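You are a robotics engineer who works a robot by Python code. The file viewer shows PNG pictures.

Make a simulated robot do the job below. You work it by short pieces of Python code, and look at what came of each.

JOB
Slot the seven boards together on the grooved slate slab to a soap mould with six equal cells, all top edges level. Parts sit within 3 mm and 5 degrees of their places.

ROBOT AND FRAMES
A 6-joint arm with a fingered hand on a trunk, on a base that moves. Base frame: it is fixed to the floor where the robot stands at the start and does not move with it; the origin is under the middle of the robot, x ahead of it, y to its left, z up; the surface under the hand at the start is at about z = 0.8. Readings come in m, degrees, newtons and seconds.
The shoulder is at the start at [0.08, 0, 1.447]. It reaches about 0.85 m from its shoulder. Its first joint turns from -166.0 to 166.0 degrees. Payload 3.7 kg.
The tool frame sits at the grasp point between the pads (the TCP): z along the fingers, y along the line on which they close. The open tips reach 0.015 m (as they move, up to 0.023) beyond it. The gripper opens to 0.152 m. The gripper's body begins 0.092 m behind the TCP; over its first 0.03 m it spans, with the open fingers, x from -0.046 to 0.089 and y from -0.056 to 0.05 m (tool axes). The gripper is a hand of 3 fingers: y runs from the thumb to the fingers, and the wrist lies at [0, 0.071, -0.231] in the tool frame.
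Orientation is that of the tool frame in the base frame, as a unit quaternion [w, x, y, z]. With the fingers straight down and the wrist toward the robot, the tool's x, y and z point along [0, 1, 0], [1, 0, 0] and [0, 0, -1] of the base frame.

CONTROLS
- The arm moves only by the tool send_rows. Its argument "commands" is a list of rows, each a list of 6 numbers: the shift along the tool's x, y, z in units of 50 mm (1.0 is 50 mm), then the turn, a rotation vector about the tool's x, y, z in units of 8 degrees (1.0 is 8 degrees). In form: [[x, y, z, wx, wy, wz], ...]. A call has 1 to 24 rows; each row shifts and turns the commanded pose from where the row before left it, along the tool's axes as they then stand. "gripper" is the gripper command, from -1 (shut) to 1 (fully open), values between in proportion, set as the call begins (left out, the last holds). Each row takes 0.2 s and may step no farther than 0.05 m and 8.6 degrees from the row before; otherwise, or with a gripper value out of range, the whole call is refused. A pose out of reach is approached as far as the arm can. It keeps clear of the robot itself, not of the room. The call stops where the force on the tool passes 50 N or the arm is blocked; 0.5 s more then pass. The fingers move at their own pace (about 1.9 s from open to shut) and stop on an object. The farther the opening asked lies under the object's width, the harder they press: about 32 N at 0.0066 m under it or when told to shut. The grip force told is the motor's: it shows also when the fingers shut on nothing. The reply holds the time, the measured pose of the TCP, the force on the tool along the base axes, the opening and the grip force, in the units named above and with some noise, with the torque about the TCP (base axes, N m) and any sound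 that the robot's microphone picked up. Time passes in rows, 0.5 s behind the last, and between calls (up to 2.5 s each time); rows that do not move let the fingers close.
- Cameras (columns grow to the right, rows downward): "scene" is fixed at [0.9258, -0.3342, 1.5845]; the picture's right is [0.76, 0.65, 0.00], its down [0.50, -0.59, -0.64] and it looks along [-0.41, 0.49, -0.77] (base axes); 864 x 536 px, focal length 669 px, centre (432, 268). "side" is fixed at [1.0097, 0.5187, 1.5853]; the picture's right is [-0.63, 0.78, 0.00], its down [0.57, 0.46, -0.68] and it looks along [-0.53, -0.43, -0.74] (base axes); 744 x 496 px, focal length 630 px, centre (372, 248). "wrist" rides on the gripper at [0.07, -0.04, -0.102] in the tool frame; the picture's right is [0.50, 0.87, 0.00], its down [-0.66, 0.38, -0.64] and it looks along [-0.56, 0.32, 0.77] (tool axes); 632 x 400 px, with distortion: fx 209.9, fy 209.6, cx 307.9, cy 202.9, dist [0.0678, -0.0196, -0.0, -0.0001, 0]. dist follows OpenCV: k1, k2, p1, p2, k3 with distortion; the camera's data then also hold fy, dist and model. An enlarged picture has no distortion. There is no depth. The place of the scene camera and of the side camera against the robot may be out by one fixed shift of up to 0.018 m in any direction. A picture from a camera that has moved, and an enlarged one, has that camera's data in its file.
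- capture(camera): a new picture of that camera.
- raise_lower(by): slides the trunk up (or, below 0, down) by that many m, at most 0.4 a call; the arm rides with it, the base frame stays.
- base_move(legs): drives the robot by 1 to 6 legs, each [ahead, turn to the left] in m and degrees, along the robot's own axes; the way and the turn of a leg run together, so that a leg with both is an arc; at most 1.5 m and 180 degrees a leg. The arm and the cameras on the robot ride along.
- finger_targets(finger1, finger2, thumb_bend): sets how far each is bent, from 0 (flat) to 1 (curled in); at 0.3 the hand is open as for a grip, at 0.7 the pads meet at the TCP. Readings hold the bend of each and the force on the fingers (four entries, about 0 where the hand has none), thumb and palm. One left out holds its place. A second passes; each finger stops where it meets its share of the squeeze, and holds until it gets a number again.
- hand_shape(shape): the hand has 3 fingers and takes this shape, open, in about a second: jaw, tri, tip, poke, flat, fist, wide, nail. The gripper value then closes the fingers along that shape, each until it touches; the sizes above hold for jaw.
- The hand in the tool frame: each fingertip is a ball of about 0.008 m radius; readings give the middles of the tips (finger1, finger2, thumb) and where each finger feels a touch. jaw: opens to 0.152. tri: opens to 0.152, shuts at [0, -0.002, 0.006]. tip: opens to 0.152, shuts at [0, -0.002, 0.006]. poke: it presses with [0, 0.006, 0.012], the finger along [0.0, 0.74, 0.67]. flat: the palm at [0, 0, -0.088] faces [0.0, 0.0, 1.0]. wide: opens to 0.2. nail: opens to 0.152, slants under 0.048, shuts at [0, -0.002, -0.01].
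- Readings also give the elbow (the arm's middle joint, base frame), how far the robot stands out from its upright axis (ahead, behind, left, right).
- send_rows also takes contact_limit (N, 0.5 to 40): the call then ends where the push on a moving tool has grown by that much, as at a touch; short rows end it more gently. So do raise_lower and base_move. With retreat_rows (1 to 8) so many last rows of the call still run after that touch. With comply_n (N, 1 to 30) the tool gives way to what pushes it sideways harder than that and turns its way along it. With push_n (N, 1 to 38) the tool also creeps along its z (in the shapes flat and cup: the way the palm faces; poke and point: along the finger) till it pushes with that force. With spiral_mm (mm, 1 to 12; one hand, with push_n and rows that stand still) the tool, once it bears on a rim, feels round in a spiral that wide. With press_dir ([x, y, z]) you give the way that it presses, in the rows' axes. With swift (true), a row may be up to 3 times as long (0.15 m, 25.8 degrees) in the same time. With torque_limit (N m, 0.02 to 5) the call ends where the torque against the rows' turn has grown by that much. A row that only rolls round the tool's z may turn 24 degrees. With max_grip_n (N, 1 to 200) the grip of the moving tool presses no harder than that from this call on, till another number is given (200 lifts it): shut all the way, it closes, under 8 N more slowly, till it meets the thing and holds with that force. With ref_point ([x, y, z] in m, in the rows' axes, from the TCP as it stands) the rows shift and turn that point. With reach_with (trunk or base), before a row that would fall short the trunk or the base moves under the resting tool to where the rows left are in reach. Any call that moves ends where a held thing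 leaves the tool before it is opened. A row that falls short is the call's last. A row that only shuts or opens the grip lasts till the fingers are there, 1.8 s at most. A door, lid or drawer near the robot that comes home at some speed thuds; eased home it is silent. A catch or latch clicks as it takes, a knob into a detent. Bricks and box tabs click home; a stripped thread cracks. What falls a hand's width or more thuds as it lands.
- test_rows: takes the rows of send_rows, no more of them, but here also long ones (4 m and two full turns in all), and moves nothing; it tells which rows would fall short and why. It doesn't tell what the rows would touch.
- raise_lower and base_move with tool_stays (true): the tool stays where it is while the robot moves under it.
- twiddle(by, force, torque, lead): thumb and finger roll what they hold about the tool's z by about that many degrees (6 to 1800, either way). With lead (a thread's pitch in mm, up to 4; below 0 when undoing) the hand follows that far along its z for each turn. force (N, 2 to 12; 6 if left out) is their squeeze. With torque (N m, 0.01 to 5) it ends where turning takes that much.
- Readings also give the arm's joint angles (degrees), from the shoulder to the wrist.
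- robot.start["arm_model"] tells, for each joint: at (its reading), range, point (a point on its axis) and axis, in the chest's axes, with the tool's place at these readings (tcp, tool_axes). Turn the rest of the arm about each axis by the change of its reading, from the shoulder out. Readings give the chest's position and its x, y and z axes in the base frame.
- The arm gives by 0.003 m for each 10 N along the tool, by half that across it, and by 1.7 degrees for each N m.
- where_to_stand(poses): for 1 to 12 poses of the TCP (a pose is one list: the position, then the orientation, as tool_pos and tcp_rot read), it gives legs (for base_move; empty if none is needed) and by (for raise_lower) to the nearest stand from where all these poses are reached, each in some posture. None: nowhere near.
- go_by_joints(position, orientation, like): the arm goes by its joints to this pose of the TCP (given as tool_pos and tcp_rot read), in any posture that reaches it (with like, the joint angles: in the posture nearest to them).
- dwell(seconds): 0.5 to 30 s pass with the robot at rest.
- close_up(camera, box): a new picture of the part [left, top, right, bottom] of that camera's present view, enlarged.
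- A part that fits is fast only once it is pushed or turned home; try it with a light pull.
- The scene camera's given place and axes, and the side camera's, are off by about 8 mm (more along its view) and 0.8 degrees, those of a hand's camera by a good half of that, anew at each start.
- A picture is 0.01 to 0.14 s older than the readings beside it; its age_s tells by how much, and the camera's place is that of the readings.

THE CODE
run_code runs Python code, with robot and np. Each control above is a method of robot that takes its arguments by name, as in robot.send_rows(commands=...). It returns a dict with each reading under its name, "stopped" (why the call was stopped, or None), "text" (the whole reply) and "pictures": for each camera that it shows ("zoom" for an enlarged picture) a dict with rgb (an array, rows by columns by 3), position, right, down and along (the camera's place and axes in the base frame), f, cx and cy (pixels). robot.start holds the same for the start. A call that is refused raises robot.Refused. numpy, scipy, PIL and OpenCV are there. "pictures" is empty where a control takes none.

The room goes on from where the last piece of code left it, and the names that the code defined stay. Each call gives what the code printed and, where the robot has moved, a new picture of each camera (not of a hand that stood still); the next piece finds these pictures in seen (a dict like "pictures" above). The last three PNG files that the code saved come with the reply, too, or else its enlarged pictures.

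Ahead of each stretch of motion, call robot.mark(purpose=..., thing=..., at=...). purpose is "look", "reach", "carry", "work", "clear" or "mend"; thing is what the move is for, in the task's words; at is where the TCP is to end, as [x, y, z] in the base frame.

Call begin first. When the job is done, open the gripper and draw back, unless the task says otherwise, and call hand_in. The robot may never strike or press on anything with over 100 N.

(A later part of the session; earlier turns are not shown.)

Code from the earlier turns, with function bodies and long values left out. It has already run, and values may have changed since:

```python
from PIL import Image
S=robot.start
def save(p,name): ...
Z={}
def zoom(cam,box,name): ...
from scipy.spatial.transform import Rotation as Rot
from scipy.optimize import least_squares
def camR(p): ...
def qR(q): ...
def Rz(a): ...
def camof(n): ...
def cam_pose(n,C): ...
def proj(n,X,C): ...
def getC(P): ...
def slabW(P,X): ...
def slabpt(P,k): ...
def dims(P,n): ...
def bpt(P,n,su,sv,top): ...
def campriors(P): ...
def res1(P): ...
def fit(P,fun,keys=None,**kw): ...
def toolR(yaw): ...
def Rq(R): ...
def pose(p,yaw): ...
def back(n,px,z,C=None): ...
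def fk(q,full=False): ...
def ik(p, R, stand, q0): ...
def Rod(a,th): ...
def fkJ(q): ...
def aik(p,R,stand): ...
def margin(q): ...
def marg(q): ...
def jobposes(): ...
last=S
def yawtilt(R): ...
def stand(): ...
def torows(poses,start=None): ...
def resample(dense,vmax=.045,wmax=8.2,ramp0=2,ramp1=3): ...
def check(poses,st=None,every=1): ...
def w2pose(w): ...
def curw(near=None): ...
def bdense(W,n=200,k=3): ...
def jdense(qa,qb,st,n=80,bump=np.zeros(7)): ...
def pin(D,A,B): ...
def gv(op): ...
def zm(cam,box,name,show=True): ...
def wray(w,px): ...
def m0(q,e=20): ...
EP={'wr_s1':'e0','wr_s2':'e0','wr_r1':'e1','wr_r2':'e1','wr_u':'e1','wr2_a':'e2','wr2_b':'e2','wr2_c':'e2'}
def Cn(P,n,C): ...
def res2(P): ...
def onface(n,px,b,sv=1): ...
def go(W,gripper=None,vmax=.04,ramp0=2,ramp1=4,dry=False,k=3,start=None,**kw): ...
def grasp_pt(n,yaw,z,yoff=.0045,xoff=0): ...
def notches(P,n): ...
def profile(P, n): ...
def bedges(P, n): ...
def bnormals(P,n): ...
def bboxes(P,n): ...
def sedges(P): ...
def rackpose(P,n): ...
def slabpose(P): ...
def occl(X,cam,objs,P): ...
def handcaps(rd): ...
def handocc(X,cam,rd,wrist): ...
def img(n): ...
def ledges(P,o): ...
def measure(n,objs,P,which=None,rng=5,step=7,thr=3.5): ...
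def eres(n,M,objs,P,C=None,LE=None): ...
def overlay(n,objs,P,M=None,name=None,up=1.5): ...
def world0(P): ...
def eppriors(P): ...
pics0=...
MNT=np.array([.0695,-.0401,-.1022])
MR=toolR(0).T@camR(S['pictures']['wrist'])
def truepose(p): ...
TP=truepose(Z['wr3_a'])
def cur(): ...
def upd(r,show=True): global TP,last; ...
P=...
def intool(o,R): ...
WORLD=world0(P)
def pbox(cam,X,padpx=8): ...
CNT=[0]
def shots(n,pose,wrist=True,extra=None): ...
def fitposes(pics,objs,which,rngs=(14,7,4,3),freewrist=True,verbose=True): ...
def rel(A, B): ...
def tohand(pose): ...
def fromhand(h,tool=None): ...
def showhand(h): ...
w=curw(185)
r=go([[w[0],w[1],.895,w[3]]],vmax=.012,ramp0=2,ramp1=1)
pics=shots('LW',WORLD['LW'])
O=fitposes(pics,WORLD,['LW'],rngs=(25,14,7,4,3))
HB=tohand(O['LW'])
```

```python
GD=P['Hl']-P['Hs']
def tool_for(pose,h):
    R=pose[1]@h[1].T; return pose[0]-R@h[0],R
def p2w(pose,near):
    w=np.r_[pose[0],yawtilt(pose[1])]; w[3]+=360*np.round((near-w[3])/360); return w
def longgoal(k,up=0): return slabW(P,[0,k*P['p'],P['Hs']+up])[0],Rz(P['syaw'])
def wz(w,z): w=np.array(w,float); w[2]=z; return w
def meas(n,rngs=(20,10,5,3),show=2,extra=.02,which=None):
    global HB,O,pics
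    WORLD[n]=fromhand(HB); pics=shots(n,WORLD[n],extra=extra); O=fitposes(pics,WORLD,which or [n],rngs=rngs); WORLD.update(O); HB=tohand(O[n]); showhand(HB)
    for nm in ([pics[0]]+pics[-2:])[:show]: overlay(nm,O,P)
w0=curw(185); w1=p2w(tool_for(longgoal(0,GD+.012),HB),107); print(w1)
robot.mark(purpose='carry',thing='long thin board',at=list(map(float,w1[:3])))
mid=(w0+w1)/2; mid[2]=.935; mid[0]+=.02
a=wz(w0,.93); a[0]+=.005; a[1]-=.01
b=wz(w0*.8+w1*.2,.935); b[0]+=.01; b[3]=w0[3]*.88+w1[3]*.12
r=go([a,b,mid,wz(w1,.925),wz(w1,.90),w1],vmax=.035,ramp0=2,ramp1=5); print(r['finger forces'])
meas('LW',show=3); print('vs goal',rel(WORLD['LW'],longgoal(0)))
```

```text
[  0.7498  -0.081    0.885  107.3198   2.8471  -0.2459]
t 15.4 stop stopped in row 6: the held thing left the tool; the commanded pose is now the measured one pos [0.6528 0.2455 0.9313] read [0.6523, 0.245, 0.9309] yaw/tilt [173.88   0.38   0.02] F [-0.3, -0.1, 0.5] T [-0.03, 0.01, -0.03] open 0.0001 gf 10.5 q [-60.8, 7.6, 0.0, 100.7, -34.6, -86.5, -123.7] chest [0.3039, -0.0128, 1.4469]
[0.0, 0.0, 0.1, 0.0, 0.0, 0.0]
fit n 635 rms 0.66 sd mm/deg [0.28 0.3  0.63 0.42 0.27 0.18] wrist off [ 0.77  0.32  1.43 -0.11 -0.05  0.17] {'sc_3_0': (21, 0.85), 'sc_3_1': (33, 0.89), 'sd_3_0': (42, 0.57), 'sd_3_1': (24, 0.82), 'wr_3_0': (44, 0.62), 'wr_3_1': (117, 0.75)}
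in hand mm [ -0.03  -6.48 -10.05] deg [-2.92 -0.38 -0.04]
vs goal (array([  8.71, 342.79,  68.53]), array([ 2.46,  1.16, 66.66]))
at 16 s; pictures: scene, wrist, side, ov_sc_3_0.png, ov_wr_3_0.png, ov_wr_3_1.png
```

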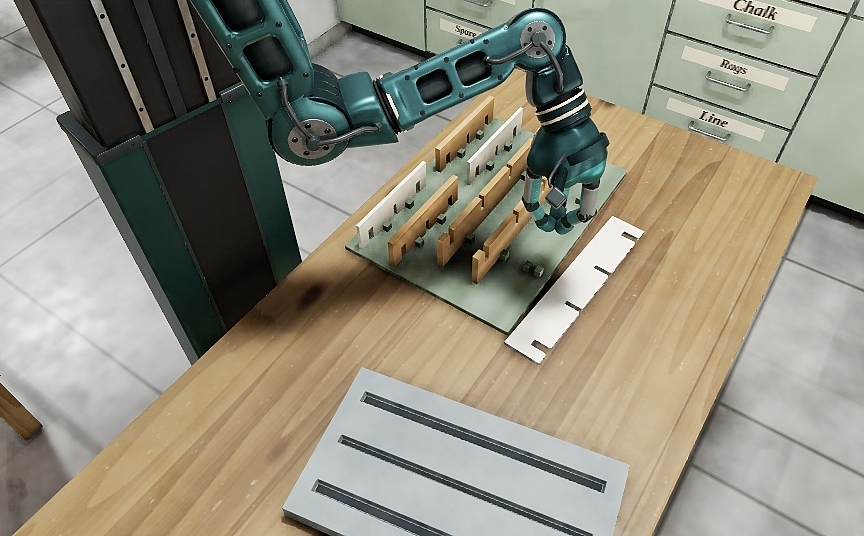

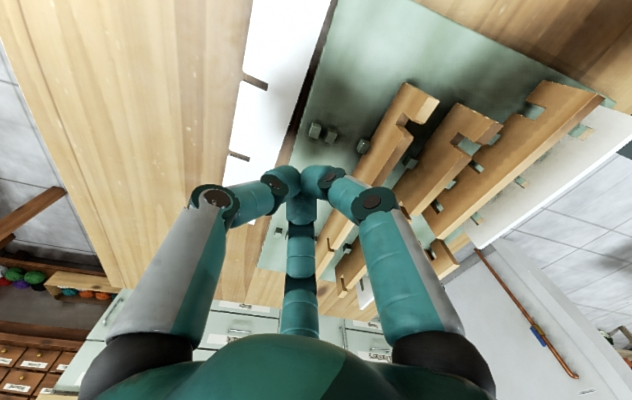

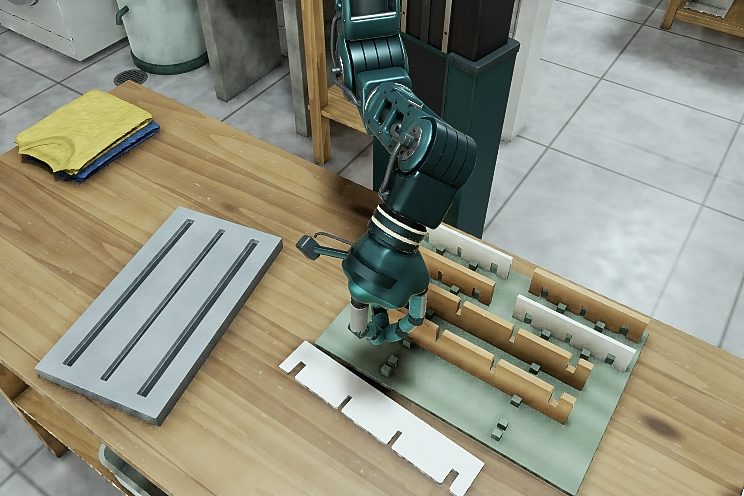

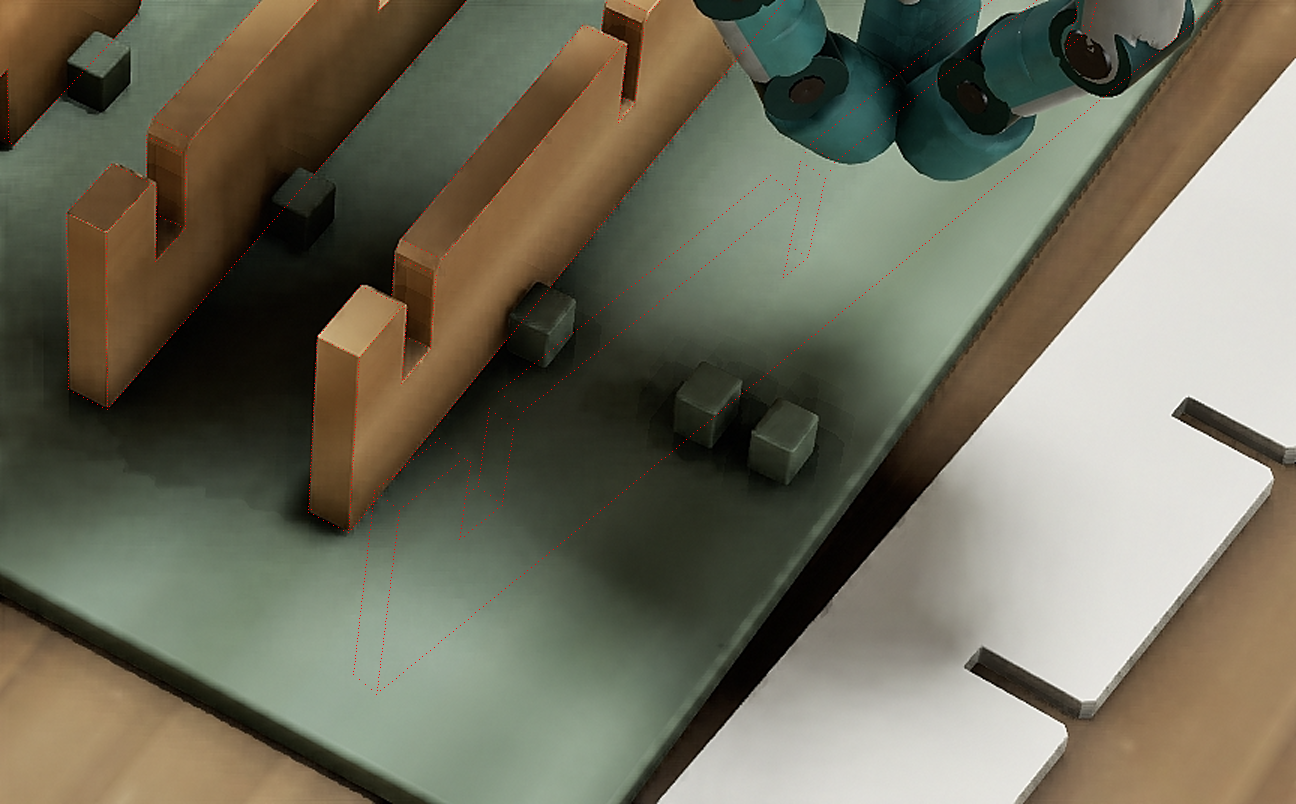

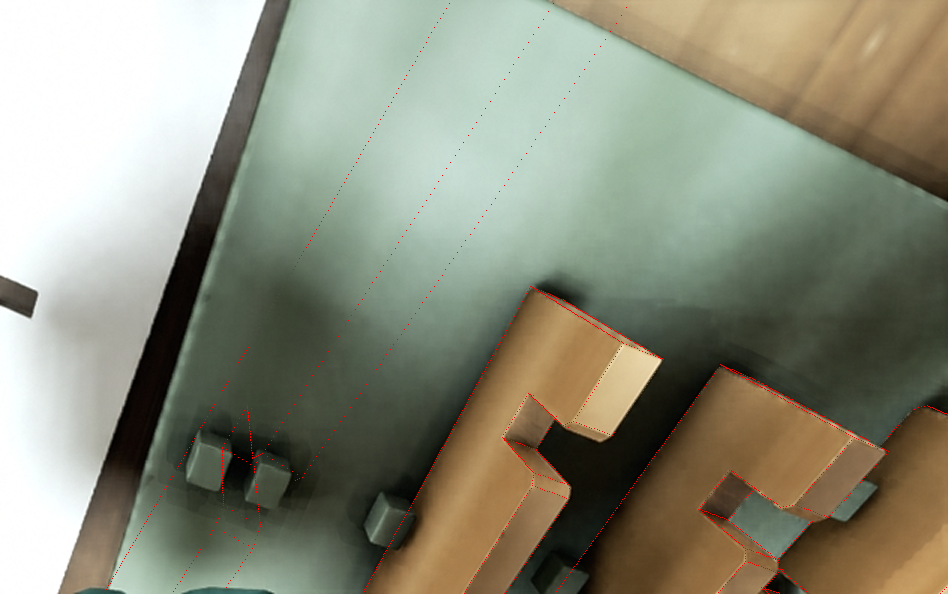

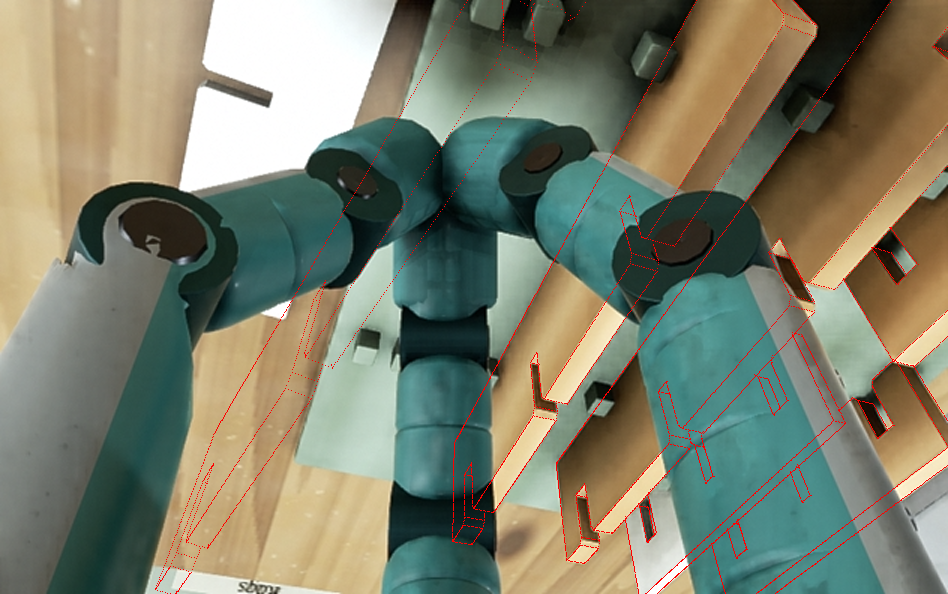

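```python
Z['sc_0b']=seen['scene'];Z['sd_0b']=seen['side']
ZT=P['sz']-P['sh']
c=[back('sd_0b',px,ZT+.0058) for px in[(304,341),(484,463),(279,365),(461,497)]]; print(np.round(c,4))
ex=(c[1]-c[0]);ex[2]=0;ex/=np.linalg.norm(ex); ez=np.array([ex[1],-ex[0],0]); Rb=np.c_[ex,np.cross(ez,ex),ez]
o=(c[0]+c[1])/2+ez*P['Hl'];o[2]=ZT+.0029
WORLD['LW']=(o,Rb)
pics=shots('LW',WORLD['LW'],wrist=False); zm('wrist',[180,0,420,152],'wr_f0',False); zm('wrist',[170,90,410,242],'wr_f1',False); pics+=['wr_f0','wr_f1']
O=fitposes(pics,WORLD,['LW'],rngs=(20,10,5,3)); WORLD.update(O); o,Rb=WORLD['LW']; print(o,Rb,np.degrees(np.arctan2(Rb[1,2],Rb[0,2])))
for n in (pics[0],pics[2],pics[3]): overlay(n,O,P,up=1.2)
print('plate',[np.round(back('sd_rack',px,P['zb']),4) for px in[(90,245),(510,495),(641,228)]],np.round(back('sc_rack',(470,520),P['zb']),4),np.round(back('sc_rack',(715,186),P['zb']),4))
print('stand legs',back('sd_0b',(322,164),0),back('sd_0b',(420,208),0))
print('near edge',[np.round(back('sd_0b',px,ZT),4) for px in[(130,80),(230,129),(330,177),(700,345)]],[np.round(back('sc_0b',px,ZT),4) for px in[(20,530),(130,426),(280,286)]])
```

```text
[[0.6723 0.1165 0.8058]
 [0.6613 0.4186 0.8058]
 [0.7243 0.1174 0.8058]
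 [0.7153 0.4203 0.8058]]
fit n 1598 rms 0.37 sd mm/deg [0.02 0.03 0.07 0.03 0.1  0.02] wrist off [ 0.05  0.05  0.54 -0.25  0.03  0.15] {'sc_4_0': (367, 0.25), 'sc_4_1': (323, 0.25), 'sd_4_0': (280, 0.24), 'sd_4_1': (305, 0.24), 'wr_f0': (82, 0.28), 'wr_f1': (45, 0.42)}
[0.7211 0.2702 0.8028] [[-0.0293  0.0129  0.9995]
 [ 0.9996  0.0002  0.0293]
 [ 0.0002  0.9999 -0.0129]] 1.6780937773469318
plate [array([0.667 , 0.1326, 0.8093]), array([0.6311, 0.5194, 0.8093]), array([0.3423, 0.4971, 0.8093])] [0.6663 0.1319 0.8093] [0.6269 0.5265 0.8093]
stand legs [-0.325  -0.8258  0.    ] [-0.369  -0.3869 -0.    ]
near edge [array([ 0.4143, -0.6604,  0.8   ]), array([ 0.3936, -0.3562,  0.8   ]), array([ 0.3741, -0.1022,  0.8   ]), array([0.3059, 0.5645, 0.8   ])] [array([ 0.3946, -0.4367,  0.8   ]), array([ 0.3795, -0.2815,  0.8   ]), array([ 0.3554, -0.0093,  0.8   ])]
at 16 s; pictures: ov_sc_4_0.png, ov_sd_4_0.png, ov_sd_4_1.png
```

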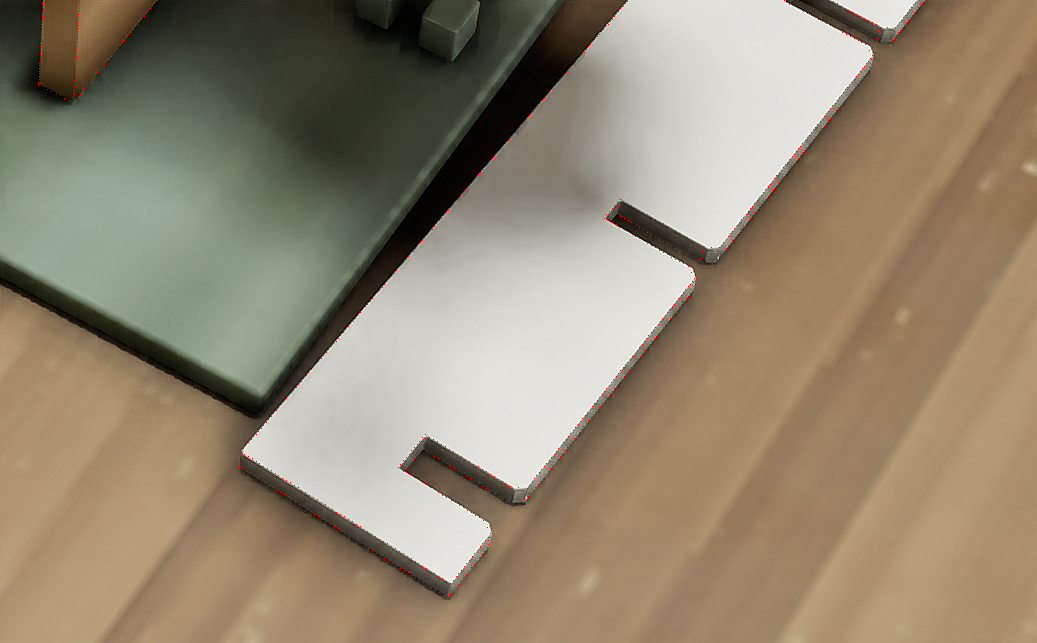

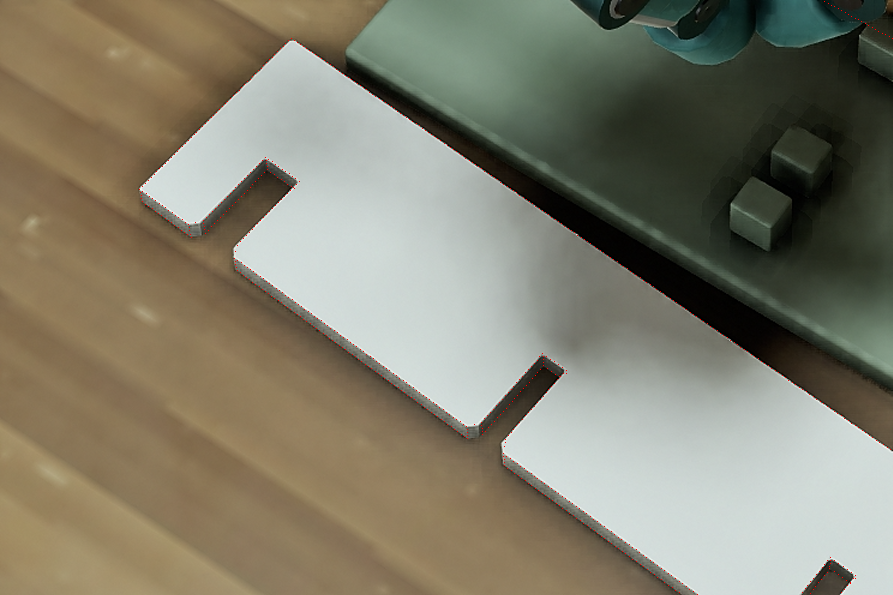

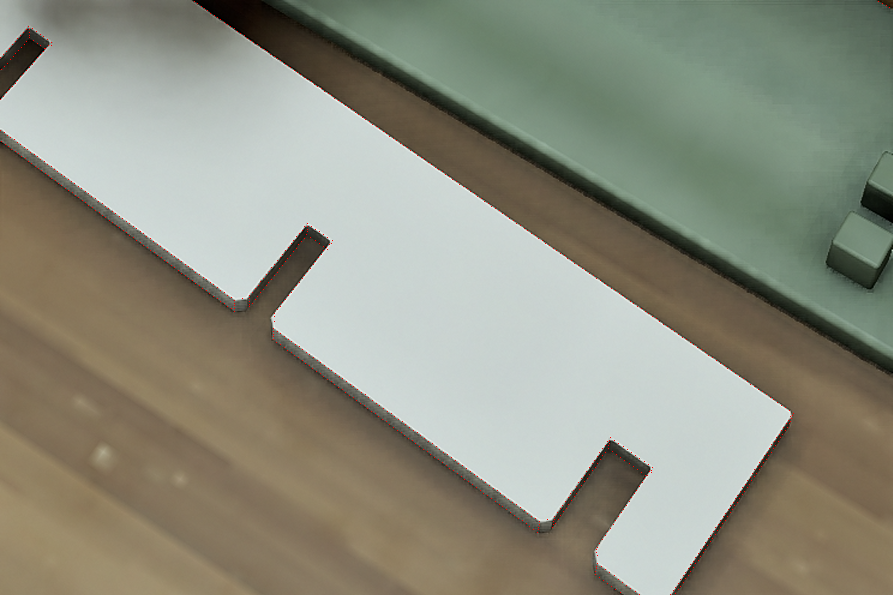

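```python
yaw=180+np.degrees(P['LT2a']); g=grasp_pt('LT2',yaw,.852,yoff=0); print(g,yaw)
robot.mark(purpose='reach',thing='long thick board',at=list(map(float,g)))
r=go([[.62,.28,.928,180],[g[0],g[1],.925,yaw],[g[0],g[1],.90,yaw],[g[0],g[1],.88,yaw],[*g,yaw]],vmax=.02,gripper=gv(.046),max_grip_n=5)
print(r['fingertips'],r['finger forces'],'board top middle in tool',intool(*WORLD['LT2']))
```

```text
[0.5627 0.3211 0.852 ] 185.54953467631225
t 18.3 stop None pos [0.5635 0.3212 0.8535] read [0.5634, 0.3196, 0.8527] yaw/tilt [-174.39    0.07    0.05] F [0.4, 0.5, -0.2] T [-0.01, 0.01, -0.03] open 0.044 gf 0.0 q [-78.4, 9.9, 0.0, 80.3, -37.6, -75.5, -108.4] chest [0.3047, -0.0167, 1.4465]
[[0.0269, 0.0153, 0.0069], [-0.0273, 0.0149, 0.0065], [0.0, -0.0311, 0.006]] [0.0, 0.0, 0.0, 0.1, 0.0, 0.1] board top middle in tool [  0.    0.9 -10.9]
at 18 s; pictures: scene, wrist, side
```

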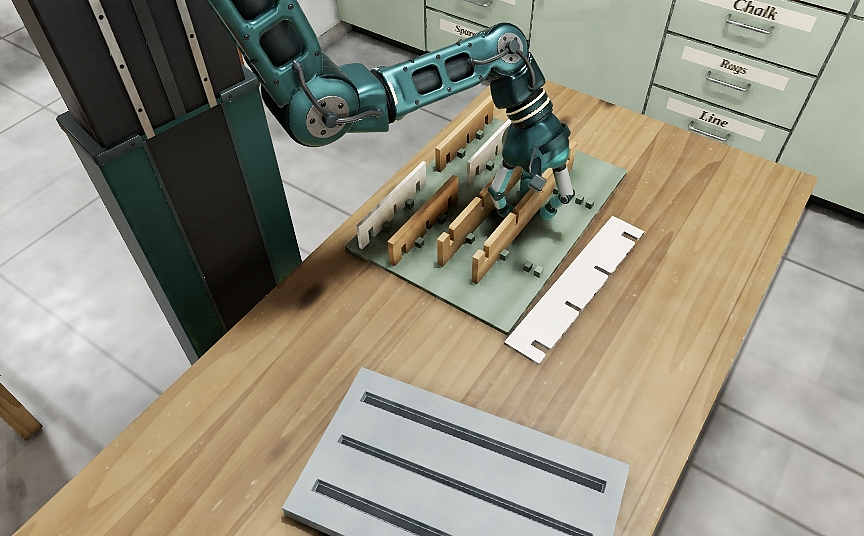

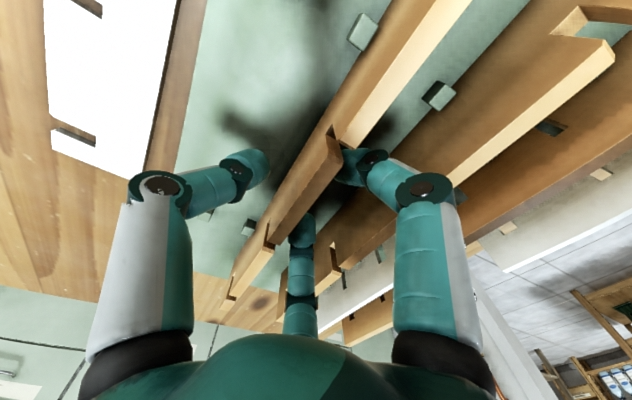

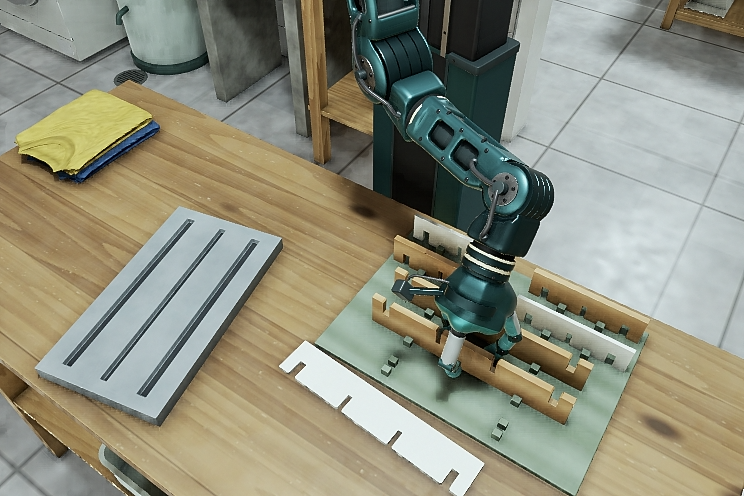

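```python
def fing(r): print('  bend',r['bend'],'ff',r['finger forces'],'tips',(np.array(r['fingertips'])*1e3).round(1).tolist(),'touch',r.get('touch'))
r=upd(robot.finger_targets(finger1=.612,finger2=.612,thumb_bend=.70)); fing(r)
HB=tohand(WORLD['LT2']); meas('LT2',show=0,extra=0); print('moved',rel(WORLD['LT2'],rackpose(P,'LT2')))
```

```text
t 19.5 stop None pos [0.5633 0.3214 0.8538] read [0.5632, 0.3199, 0.853] yaw/tilt [-174.4     0.07    0.01] F [-0.7, -0.5, 0.1] T [0.02, 0.01, -0.01] open 0.028 gf 0.2 q [-78.4, 9.9, 0.0, 80.4, -37.6, -75.5, -108.4] chest [0.3046, -0.0166, 1.4465]
  bend [0.61, 0.61, 0.65] ff [0.0, 0.0, 0.1, 0.1, 0.1, 0.1] tips [[21.7, 12.4, 6.2], [-23.0, 12.3, 6.3], [-0.2, -24.6, 9.5]] touch None
fit n 1613 rms 0.34 sd mm/deg [0.06 0.03 0.1  0.05 0.04 0.03] wrist off [ 0.71 -0.46  0.61  0.06 -0.01  0.05] {'sc_5_0': (315, 0.24), 'sc_5_1': (105, 0.25), 'sd_5_0': (267, 0.27), 'sd_5_1': (300, 0.25), 'wr_5_0': (176, 0.24), 'wr_5_1': (297, 0.24)}
in hand mm [  0.33   0.68 -10.65] deg [-0.03 -0.04  0.06]
moved (array([-0.05, -0.02,  0.05]), array([-0.04, -0.03, -0.01]))
at 19 s; pictures: scene, wrist, side, 104_zoom.png, 105_zoom.png, 106_zoom.png
```

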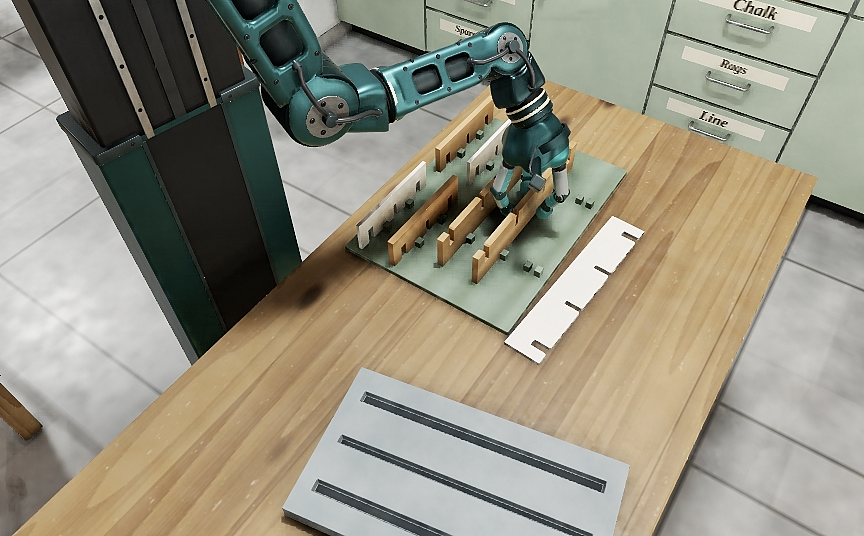

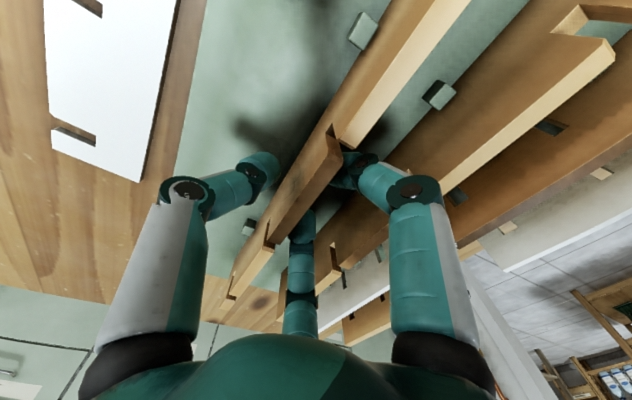

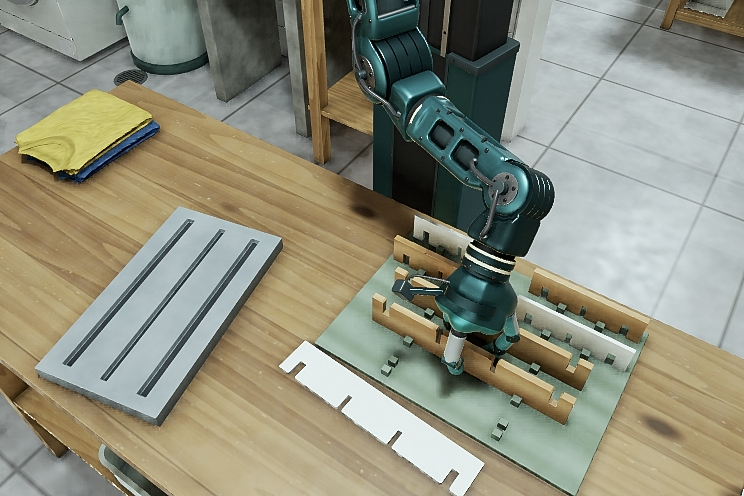

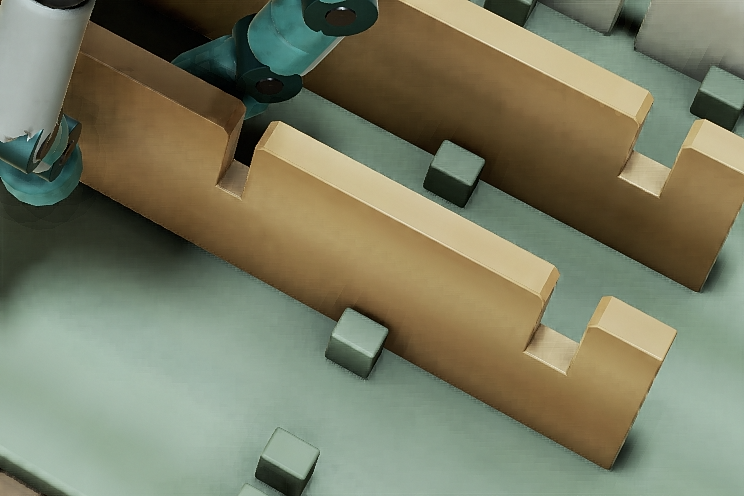

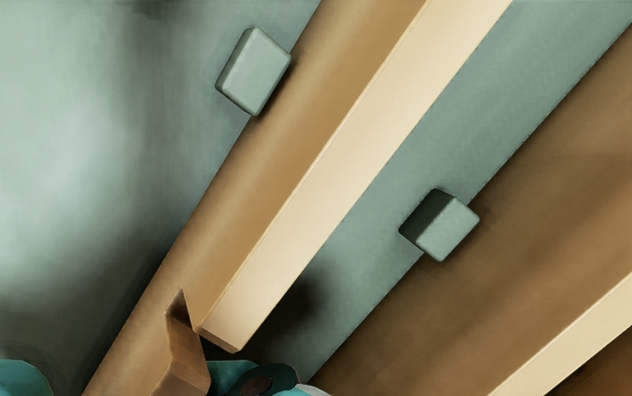

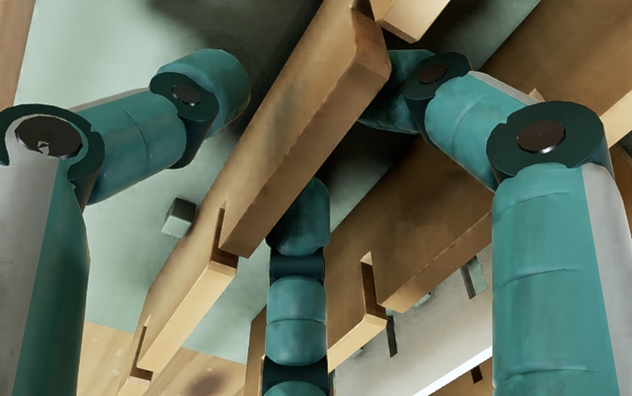

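```python
print(r['text'][:300])
r=upd(robot.dwell(seconds=1.0)); fing(r)
```

```text
time: 19.5
tool_pos: [0.5632, 0.3199, 0.853]
tcp_rot: [0.0, 0.74, -0.672, 0.001]
wrist_force: [-0.7, -0.5, 0.1]
mean force: [-0.07, -0.08, 0.13]
ft_torque: [0.02, 0.01, -0.01]
opening: 0.028
gripper_force: 0.2
shape: fingers
bend: [0.61, 0.61, 0.65]
finger forces: [0.0, 0.0, 0.1, 0.1, 0.1, 0.1]
fing
t 20.5 stop None pos [0.5635 0.3215 0.8538] read [0.5633, 0.3199, 0.853] yaw/tilt [-174.41    0.08    0.01] F [0.3, 0.3, -1.2] T [0.01, 0.04, -0.03] open 0.0183 gf 1.2 q [-78.4, 9.9, 0.0, 80.4, -37.6, -75.5, -108.4] chest [0.3046, -0.0166, 1.4465]
  bend [0.61, 0.61, 0.69] ff [0.6, 0.3, 0.0, 0.0, 0.8, 0.1] tips [[22.5, 12.7, 7.0], [-23.0, 12.3, 6.3], [-0.4, -11.8, 6.5]] touch [[0.022, 0.0045, 0.0055], None, [0.0004, -0.0052, 0.0073]]
at 20 s; pictures: scene, wrist, side
```

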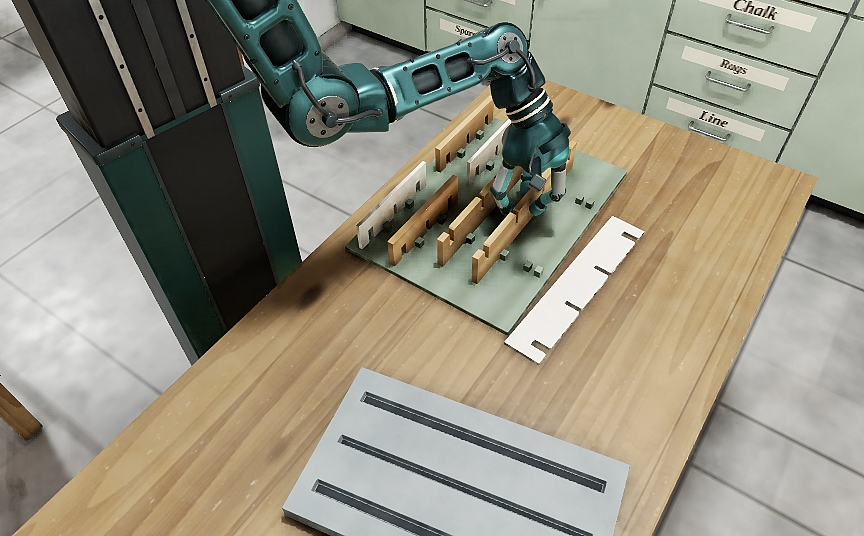

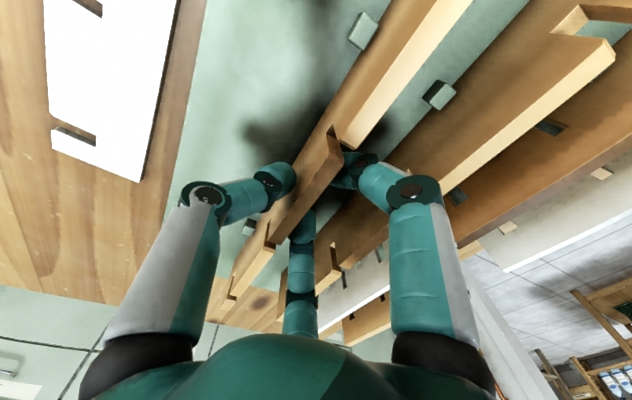

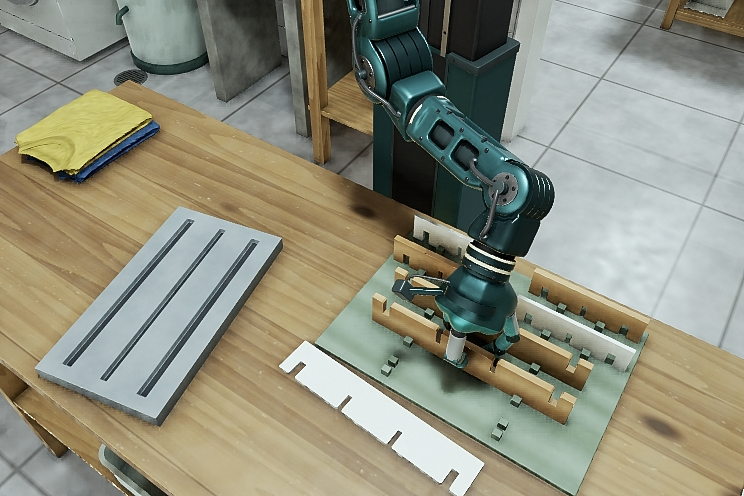

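```python
r=upd(robot.dwell(seconds=.8)); fing(r)
```

```text
t 21.3 stop None pos [0.5635 0.3216 0.8538] read [0.5634, 0.3201, 0.8529] yaw/tilt [-174.39    0.09   -0.02] F [0.3, 0.3, 0.9] T [-0.03, 0.0, -0.01] open 0.0172 gf 5.2 q [-78.4, 9.9, 0.0, 80.4, -37.6, -75.5, -108.4] chest [0.3047, -0.0165, 1.4465]
  bend [0.61, 0.61, 0.7] ff [1.9, 2.7, 0.0, 0.0, 5.0, 0.1] tips [[22.9, 13.2, 6.0], [-22.2, 12.7, 6.0], [0.3, -9.8, 7.4]] touch [[0.0227, 0.0059, 0.0054], [-0.0218, 0.0064, 0.006], [0.0, -0.0042, 0.0071]]
at 21 s; pictures: scene, wrist, side
```

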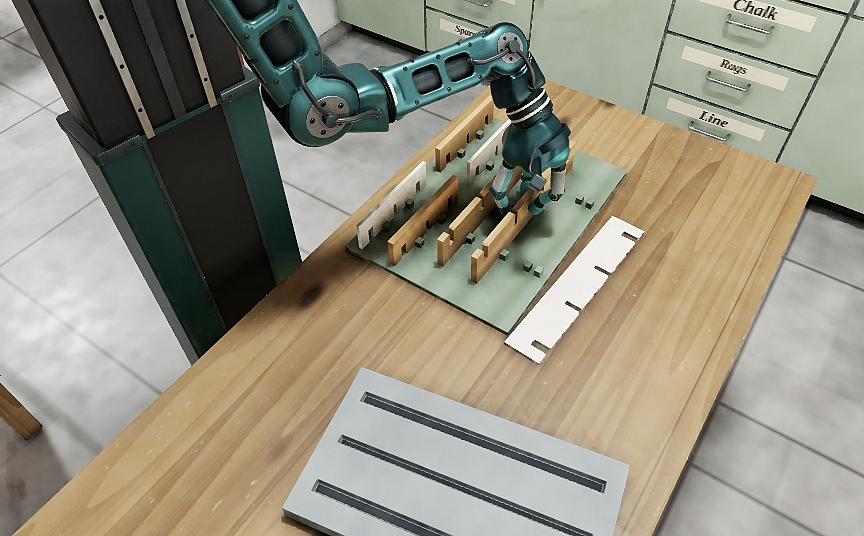

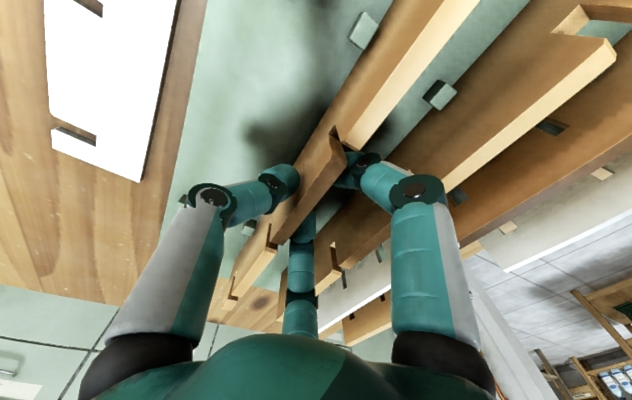

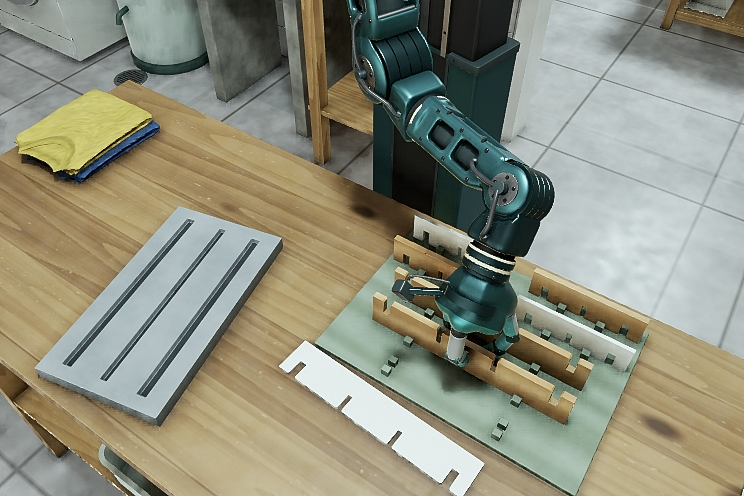

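```python
import io,contextlib
def blank():
    Image.new('RGB',(8,8)).save('none.png')
meas('LT2',show=0,extra=0)
w=curw(185)
robot.mark(purpose='carry',thing='long thick board',at=[float(w[0]),float(w[1]),float(w[2]+.016)])
r=go([[w[0],w[1],w[2]+.016,w[3]]],vmax=.007,ramp0=1,ramp1=1); fing(r); meas('LT2',show=0,extra=0)
r=upd(robot.dwell(seconds=.6)); fing(r); meas('LT2',show=1,extra=0)
```

```text
fit n 1549 rms 0.37 sd mm/deg [0.06 0.03 0.1  0.05 0.05 0.03] wrist off [ 0.75 -0.29  0.58  0.08 -0.03  0.03] {'sc_6_0': (312, 0.24), 'sc_6_1': (105, 0.25), 'sd_6_0': (247, 0.26), 'sd_6_1': (297, 0.27), 'wr_6_0': (166, 0.25), 'wr_6_1': (274, 0.25)}
in hand mm [  0.48   2.96 -10.76] deg [1.59 0.03 0.19]
t 22.4 stop None pos [0.5634 0.3187 0.8688] read [0.5623, 0.3189, 0.8688] yaw/tilt [-174.4     0.08    0.02] F [-0.2, -0.6, -0.9] T [0.01, 0.02, -0.01] open 0.0171 gf 4.7 q [-78.5, 9.5, 0.0, 84.4, -37.1, -78.4, -110.6] chest [0.3047, -0.0164, 1.4465]
  bend [0.61, 0.61, 0.7] ff [2.3, 2.4, 0.1, 0.0, 4.7, 0.1] tips [[22.9, 13.2, 6.0], [-22.2, 12.7, 6.0], [0.3, -9.8, 7.4]] touch [[0.0232, 0.0066, 0.006], [-0.0218, 0.0059, 0.0064], [-0.0005, -0.0037, 0.0069]]
fit n 1601 rms 0.36 sd mm/deg [0.06 0.03 0.09 0.05 0.04 0.03] wrist off [ 0.24  1.6   1.66  0.01 -0.01  0.03] {'sc_7_0': (313, 0.25), 'sc_7_1': (107, 0.24), 'sd_7_0': (240, 0.26), 'sd_7_1': (298, 0.26), 'wr_7_0': (160, 0.25), 'wr_7_1': (260, 0.25)}
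in hand mm [ -1.57   3.66 -11.03] deg [ 1.68 -0.38  0.28]
t 23.0 stop None pos [0.5635 0.319  0.8691] read [0.5624, 0.3192, 0.869] yaw/tilt [-174.41    0.09    0.03] F [-0.4, 0.2, -0.4] T [0.0, 0.01, 0.03] open 0.0171 gf 5.0 q [-78.5, 9.5, 0.0, 84.4, -37.1, -78.5, -110.6] chest [0.3047, -0.0164, 1.4465]
  bend [0.61, 0.61, 0.7] ff [2.2, 2.5, 0.0, 0.0, 4.6, 0.0] tips [[22.9, 13.2, 6.0], [-22.2, 12.7, 6.0], [0.3, -9.8, 7.4]] touch [[0.0234, 0.0065, 0.0067], [-0.0227, 0.0065, 0.0061], [-0.0004, -0.0037, 0.0062]]
fit n 1611 rms 0.39 sd mm/deg [0.06 0.03 0.09 0.05 0.04 0.03] wrist off [ 0.31  1.58  1.63  0.01 -0.01  0.04] {'sc_8_0': (312, 0.24), 'sc_8_1': (104, 0.24), 'sd_8_0': (242, 0.26), 'sd_8_1': (302, 0.26), 'wr_8_0': (160, 0.24), 'wr_8_1': (261, 0.24)}
in hand mm [ -1.5    3.68 -11.06] deg [ 1.67 -0.38  0.3 ]
at 23 s; pictures: scene, wrist, side, ov_sc_8_0.png
```

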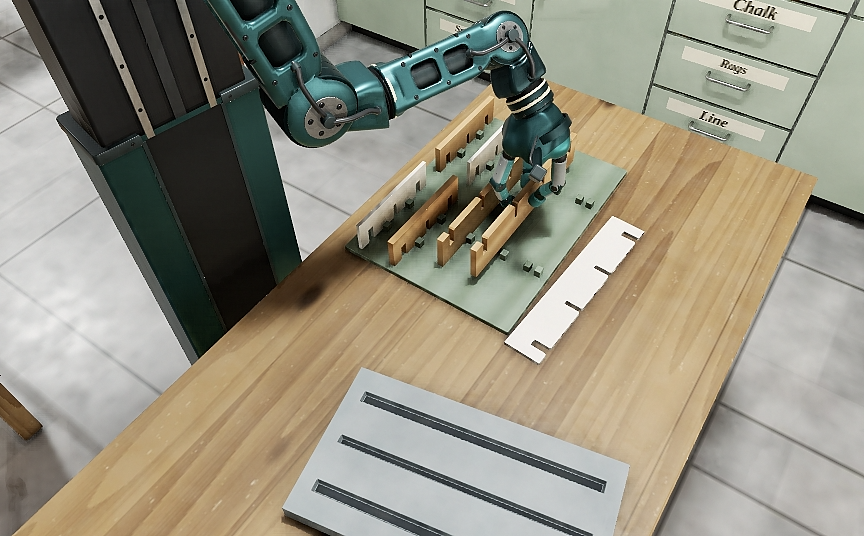

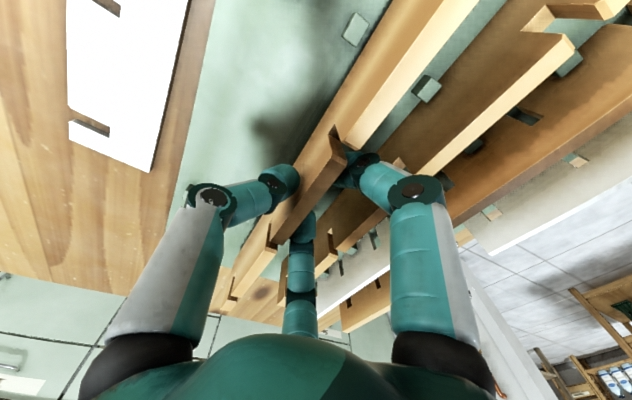

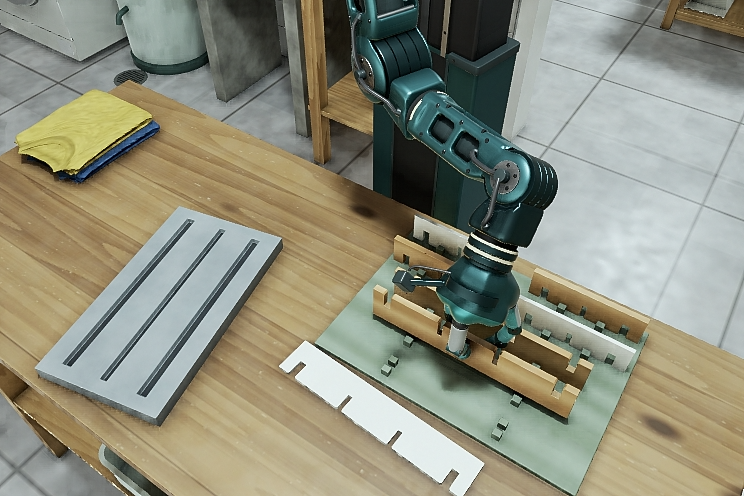

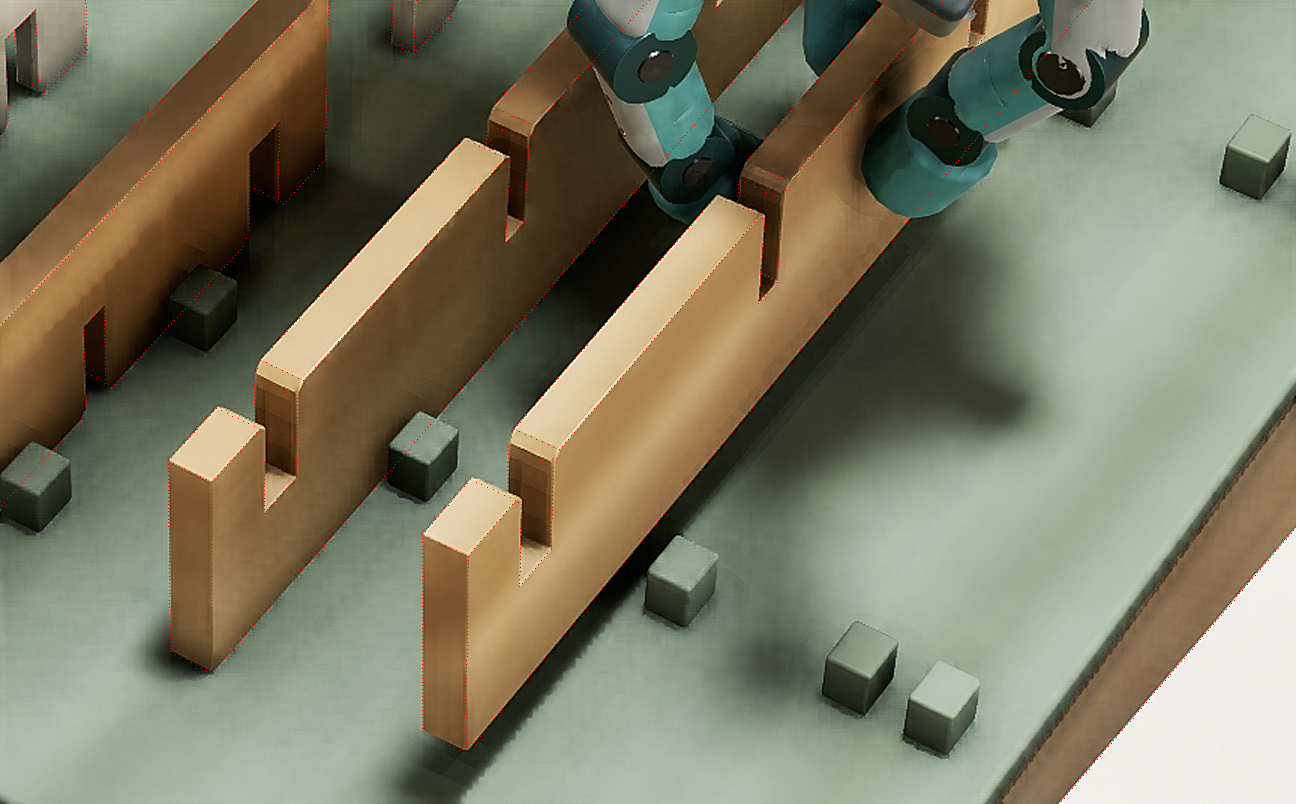

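```python
import inspect
def fitposes(pics,objs,which,rngs=(14,7,4,3),verbose=True):
    objs=dict(objs); wr=np.zeros(6)
    for rg in rngs:
        for n in pics:
            if n[:2]=='wr': EP[n]='ex'
        for i in range(6): P['ex_%d'%i]=wr[i]
        MS={n:measure(n,objs,P,which=None if n[:2]=='wr' else which,rng=rg,step=9) for n in pics}
        LE={o:ledges(P,o) for o in objs}; C=getC(P)
        def mk(x):
            O=dict(objs)
            for i,o in enumerate(which): O[o]=(objs[o][0]+x[6*i:6*i+3],Rot.from_rotvec(x[6*i+3:6*i+6]).as_matrix()@objs[o][1])
            return O
        def f(x):
            O=mk(x); Q=dict(P)
            for i in range(6): Q['ex_%d'%i]=x[-6+i]
            return np.concatenate([eres(n,MS[n],O,Q,C,LE)/1.5 for n in pics]+[x[-6:]/np.r_[[.0015]*3,[.002]*3],x[:-6]/np.tile([.01]*3+[.1]*3,len(which))])
        s=least_squares(f,np.r_[np.zeros(6*len(which)),wr],x_scale=1e-3,loss='soft_l1' if rg>5 else 'cauchy',f_scale=.7,max_nfev=12)
        objs=mk(s.x); wr=s.x[-6:]
    for i in range(6): P['ex_%d'%i]=wr[i]
    if verbose:
        sd=np.sqrt(np.diag(np.linalg.inv(s.jac.T@s.jac)))
        print('  fit rms',round(np.sqrt(np.mean(s.fun**2)),2),'sd',np.round(np.r_[sd[:3]*1e3,np.degrees(sd[3:6])],2),'wrist off',np.round(np.r_[wr[:3]*1e3,np.degrees(wr[3:])],2),[(n[:2],sum(len(MS[n][o][0]) for o in which if o in MS[n]),round(float(np.median(abs(np.r_[0,eres(n,{o:MS[n][o] for o in which if o in MS[n]},objs,P)]))),2)) for n in pics])
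    return objs
def fixTP(nm):
    global TP
    p=Z[nm]; R=camR(p); ex=np.array([P['ex_%d'%i] for i in range(6)]); Rt=R@Rot.from_rotvec(ex[3:]).as_matrix()@MR.T
    TP=(np.array(p['position'])+R@ex[:3]-Rt@MNT,Rt)
def meas(n,rngs=(20,10,5,3),show=1,extra=.02,which=None,held=True):
    global HB,O,pics
    if held: WORLD[n]=fromhand(HB)
    pics=shots(n,WORLD[n],extra=extra); O=fitposes(pics,WORLD,which or [n],rngs=rngs); WORLD.update(O); fixTP(pics[-1]); HB=tohand(O[n]); showhand(HB)
    sel=[p for p in pics if p[:2]=='sd'][:1]+[pics[-2],pics[0]]
    for nm in sel[:show]: overlay(nm,O,P,up=1.2)
    if not show: blank()
meas('LT2',show=0,extra=0); print(cur()[0])
w0=curw(185); w1=p2w(tool_for(longgoal(1,GD+.012),HB),107); print(w1)
def carry_long(w0,w1):
    zt=.932
    a=wz(w0,.905); a2=wz(w0*.97+w1*.03,zt); a2[3]=w0[3]
    b=wz(w0*.75+w1*.25,zt); b[3]=w0[3]*.82+w1[3]*.18
    c=wz(w0*.3+w1*.7,zt); c[3]=w0[3]*.25+w1[3]*.75
    return [a,a2,b,c,wz(w1,zt-.008),wz(w1,w1[2]+.012),w1]
robot.mark(purpose='carry',thing='long thick board',at=list(map(float,w1[:3])))
r=go(carry_long(w0,w1),vmax=.026,ramp0=3,ramp1=4); fing(r)
if not r['stopped']:
    meas('LT2',show=3); print('vs goal',rel(WORLD['LT2'],longgoal(1)))
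```

```text
fit rms 0.37 sd [0.06 0.03 0.09 0.05 0.04 0.03] wrist off [ 0.33  1.59  1.63  0.01 -0.01  0.04] [('sc', 312, 0.25), ('sc', 104, 0.25), ('sd', 242, 0.25), ('sd', 302, 0.26), ('wr', 160, 0.25), ('wr', 261, 0.25)]
in hand mm [  0.3    2.31 -11.3 ] deg [ 1.68 -0.4   0.26]
[0.5619 0.3207 0.8689]
[  0.7349  -0.0278   0.8794 107.5028  -1.6823   0.395 ]
t 27.9 stop None pos [ 0.734  -0.0295  0.8799] read [0.7351, -0.03, 0.8797] yaw/tilt [107.43  -1.68   0.41] F [0.3, 0.1, -0.9] T [0.0, -0.03, -0.01] open 0.0171 gf 4.5 q [-15.9, 6.5, 0.0, 91.2, -38.0, -91.6, -101.1] chest [0.3049, -0.0168, 1.4465]
  bend [0.61, 0.61, 0.7] ff [2.1, 2.3, 0.0, 0.0, 4.6, 0.1] tips [[22.9, 13.2, 6.0], [-22.2, 12.7, 6.0], [0.3, -9.8, 7.4]] touch [[0.0228, 0.0058, 0.0066], [-0.0221, 0.0061, 0.0068], [0.0001, -0.004, 0.0069]]
  fit rms 0.45 sd [0.03 0.03 0.04 0.04 0.03 0.01] wrist off [ 0.89  0.18  0.92  0.04 -0.15 -0.14] [('sc', 180, 0.06), ('sc', 387, 0.46), ('sd', 161, 0.23), ('sd', 204, 0.23), ('wr', 165, 0.37), ('wr', 276, 0.33)]
in hand mm [  0.16   1.81 -11.73] deg [ 0.86 -0.36  0.36]
vs goal (array([-0.96, -0.93, 18.2 ]), array([ 0.62, -0.  , -0.16]))
at 28 s; pictures: scene, wrist, side, ov_sd_10_0.png, ov_wr_10_0.png, ov_sc_10_0.png
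```

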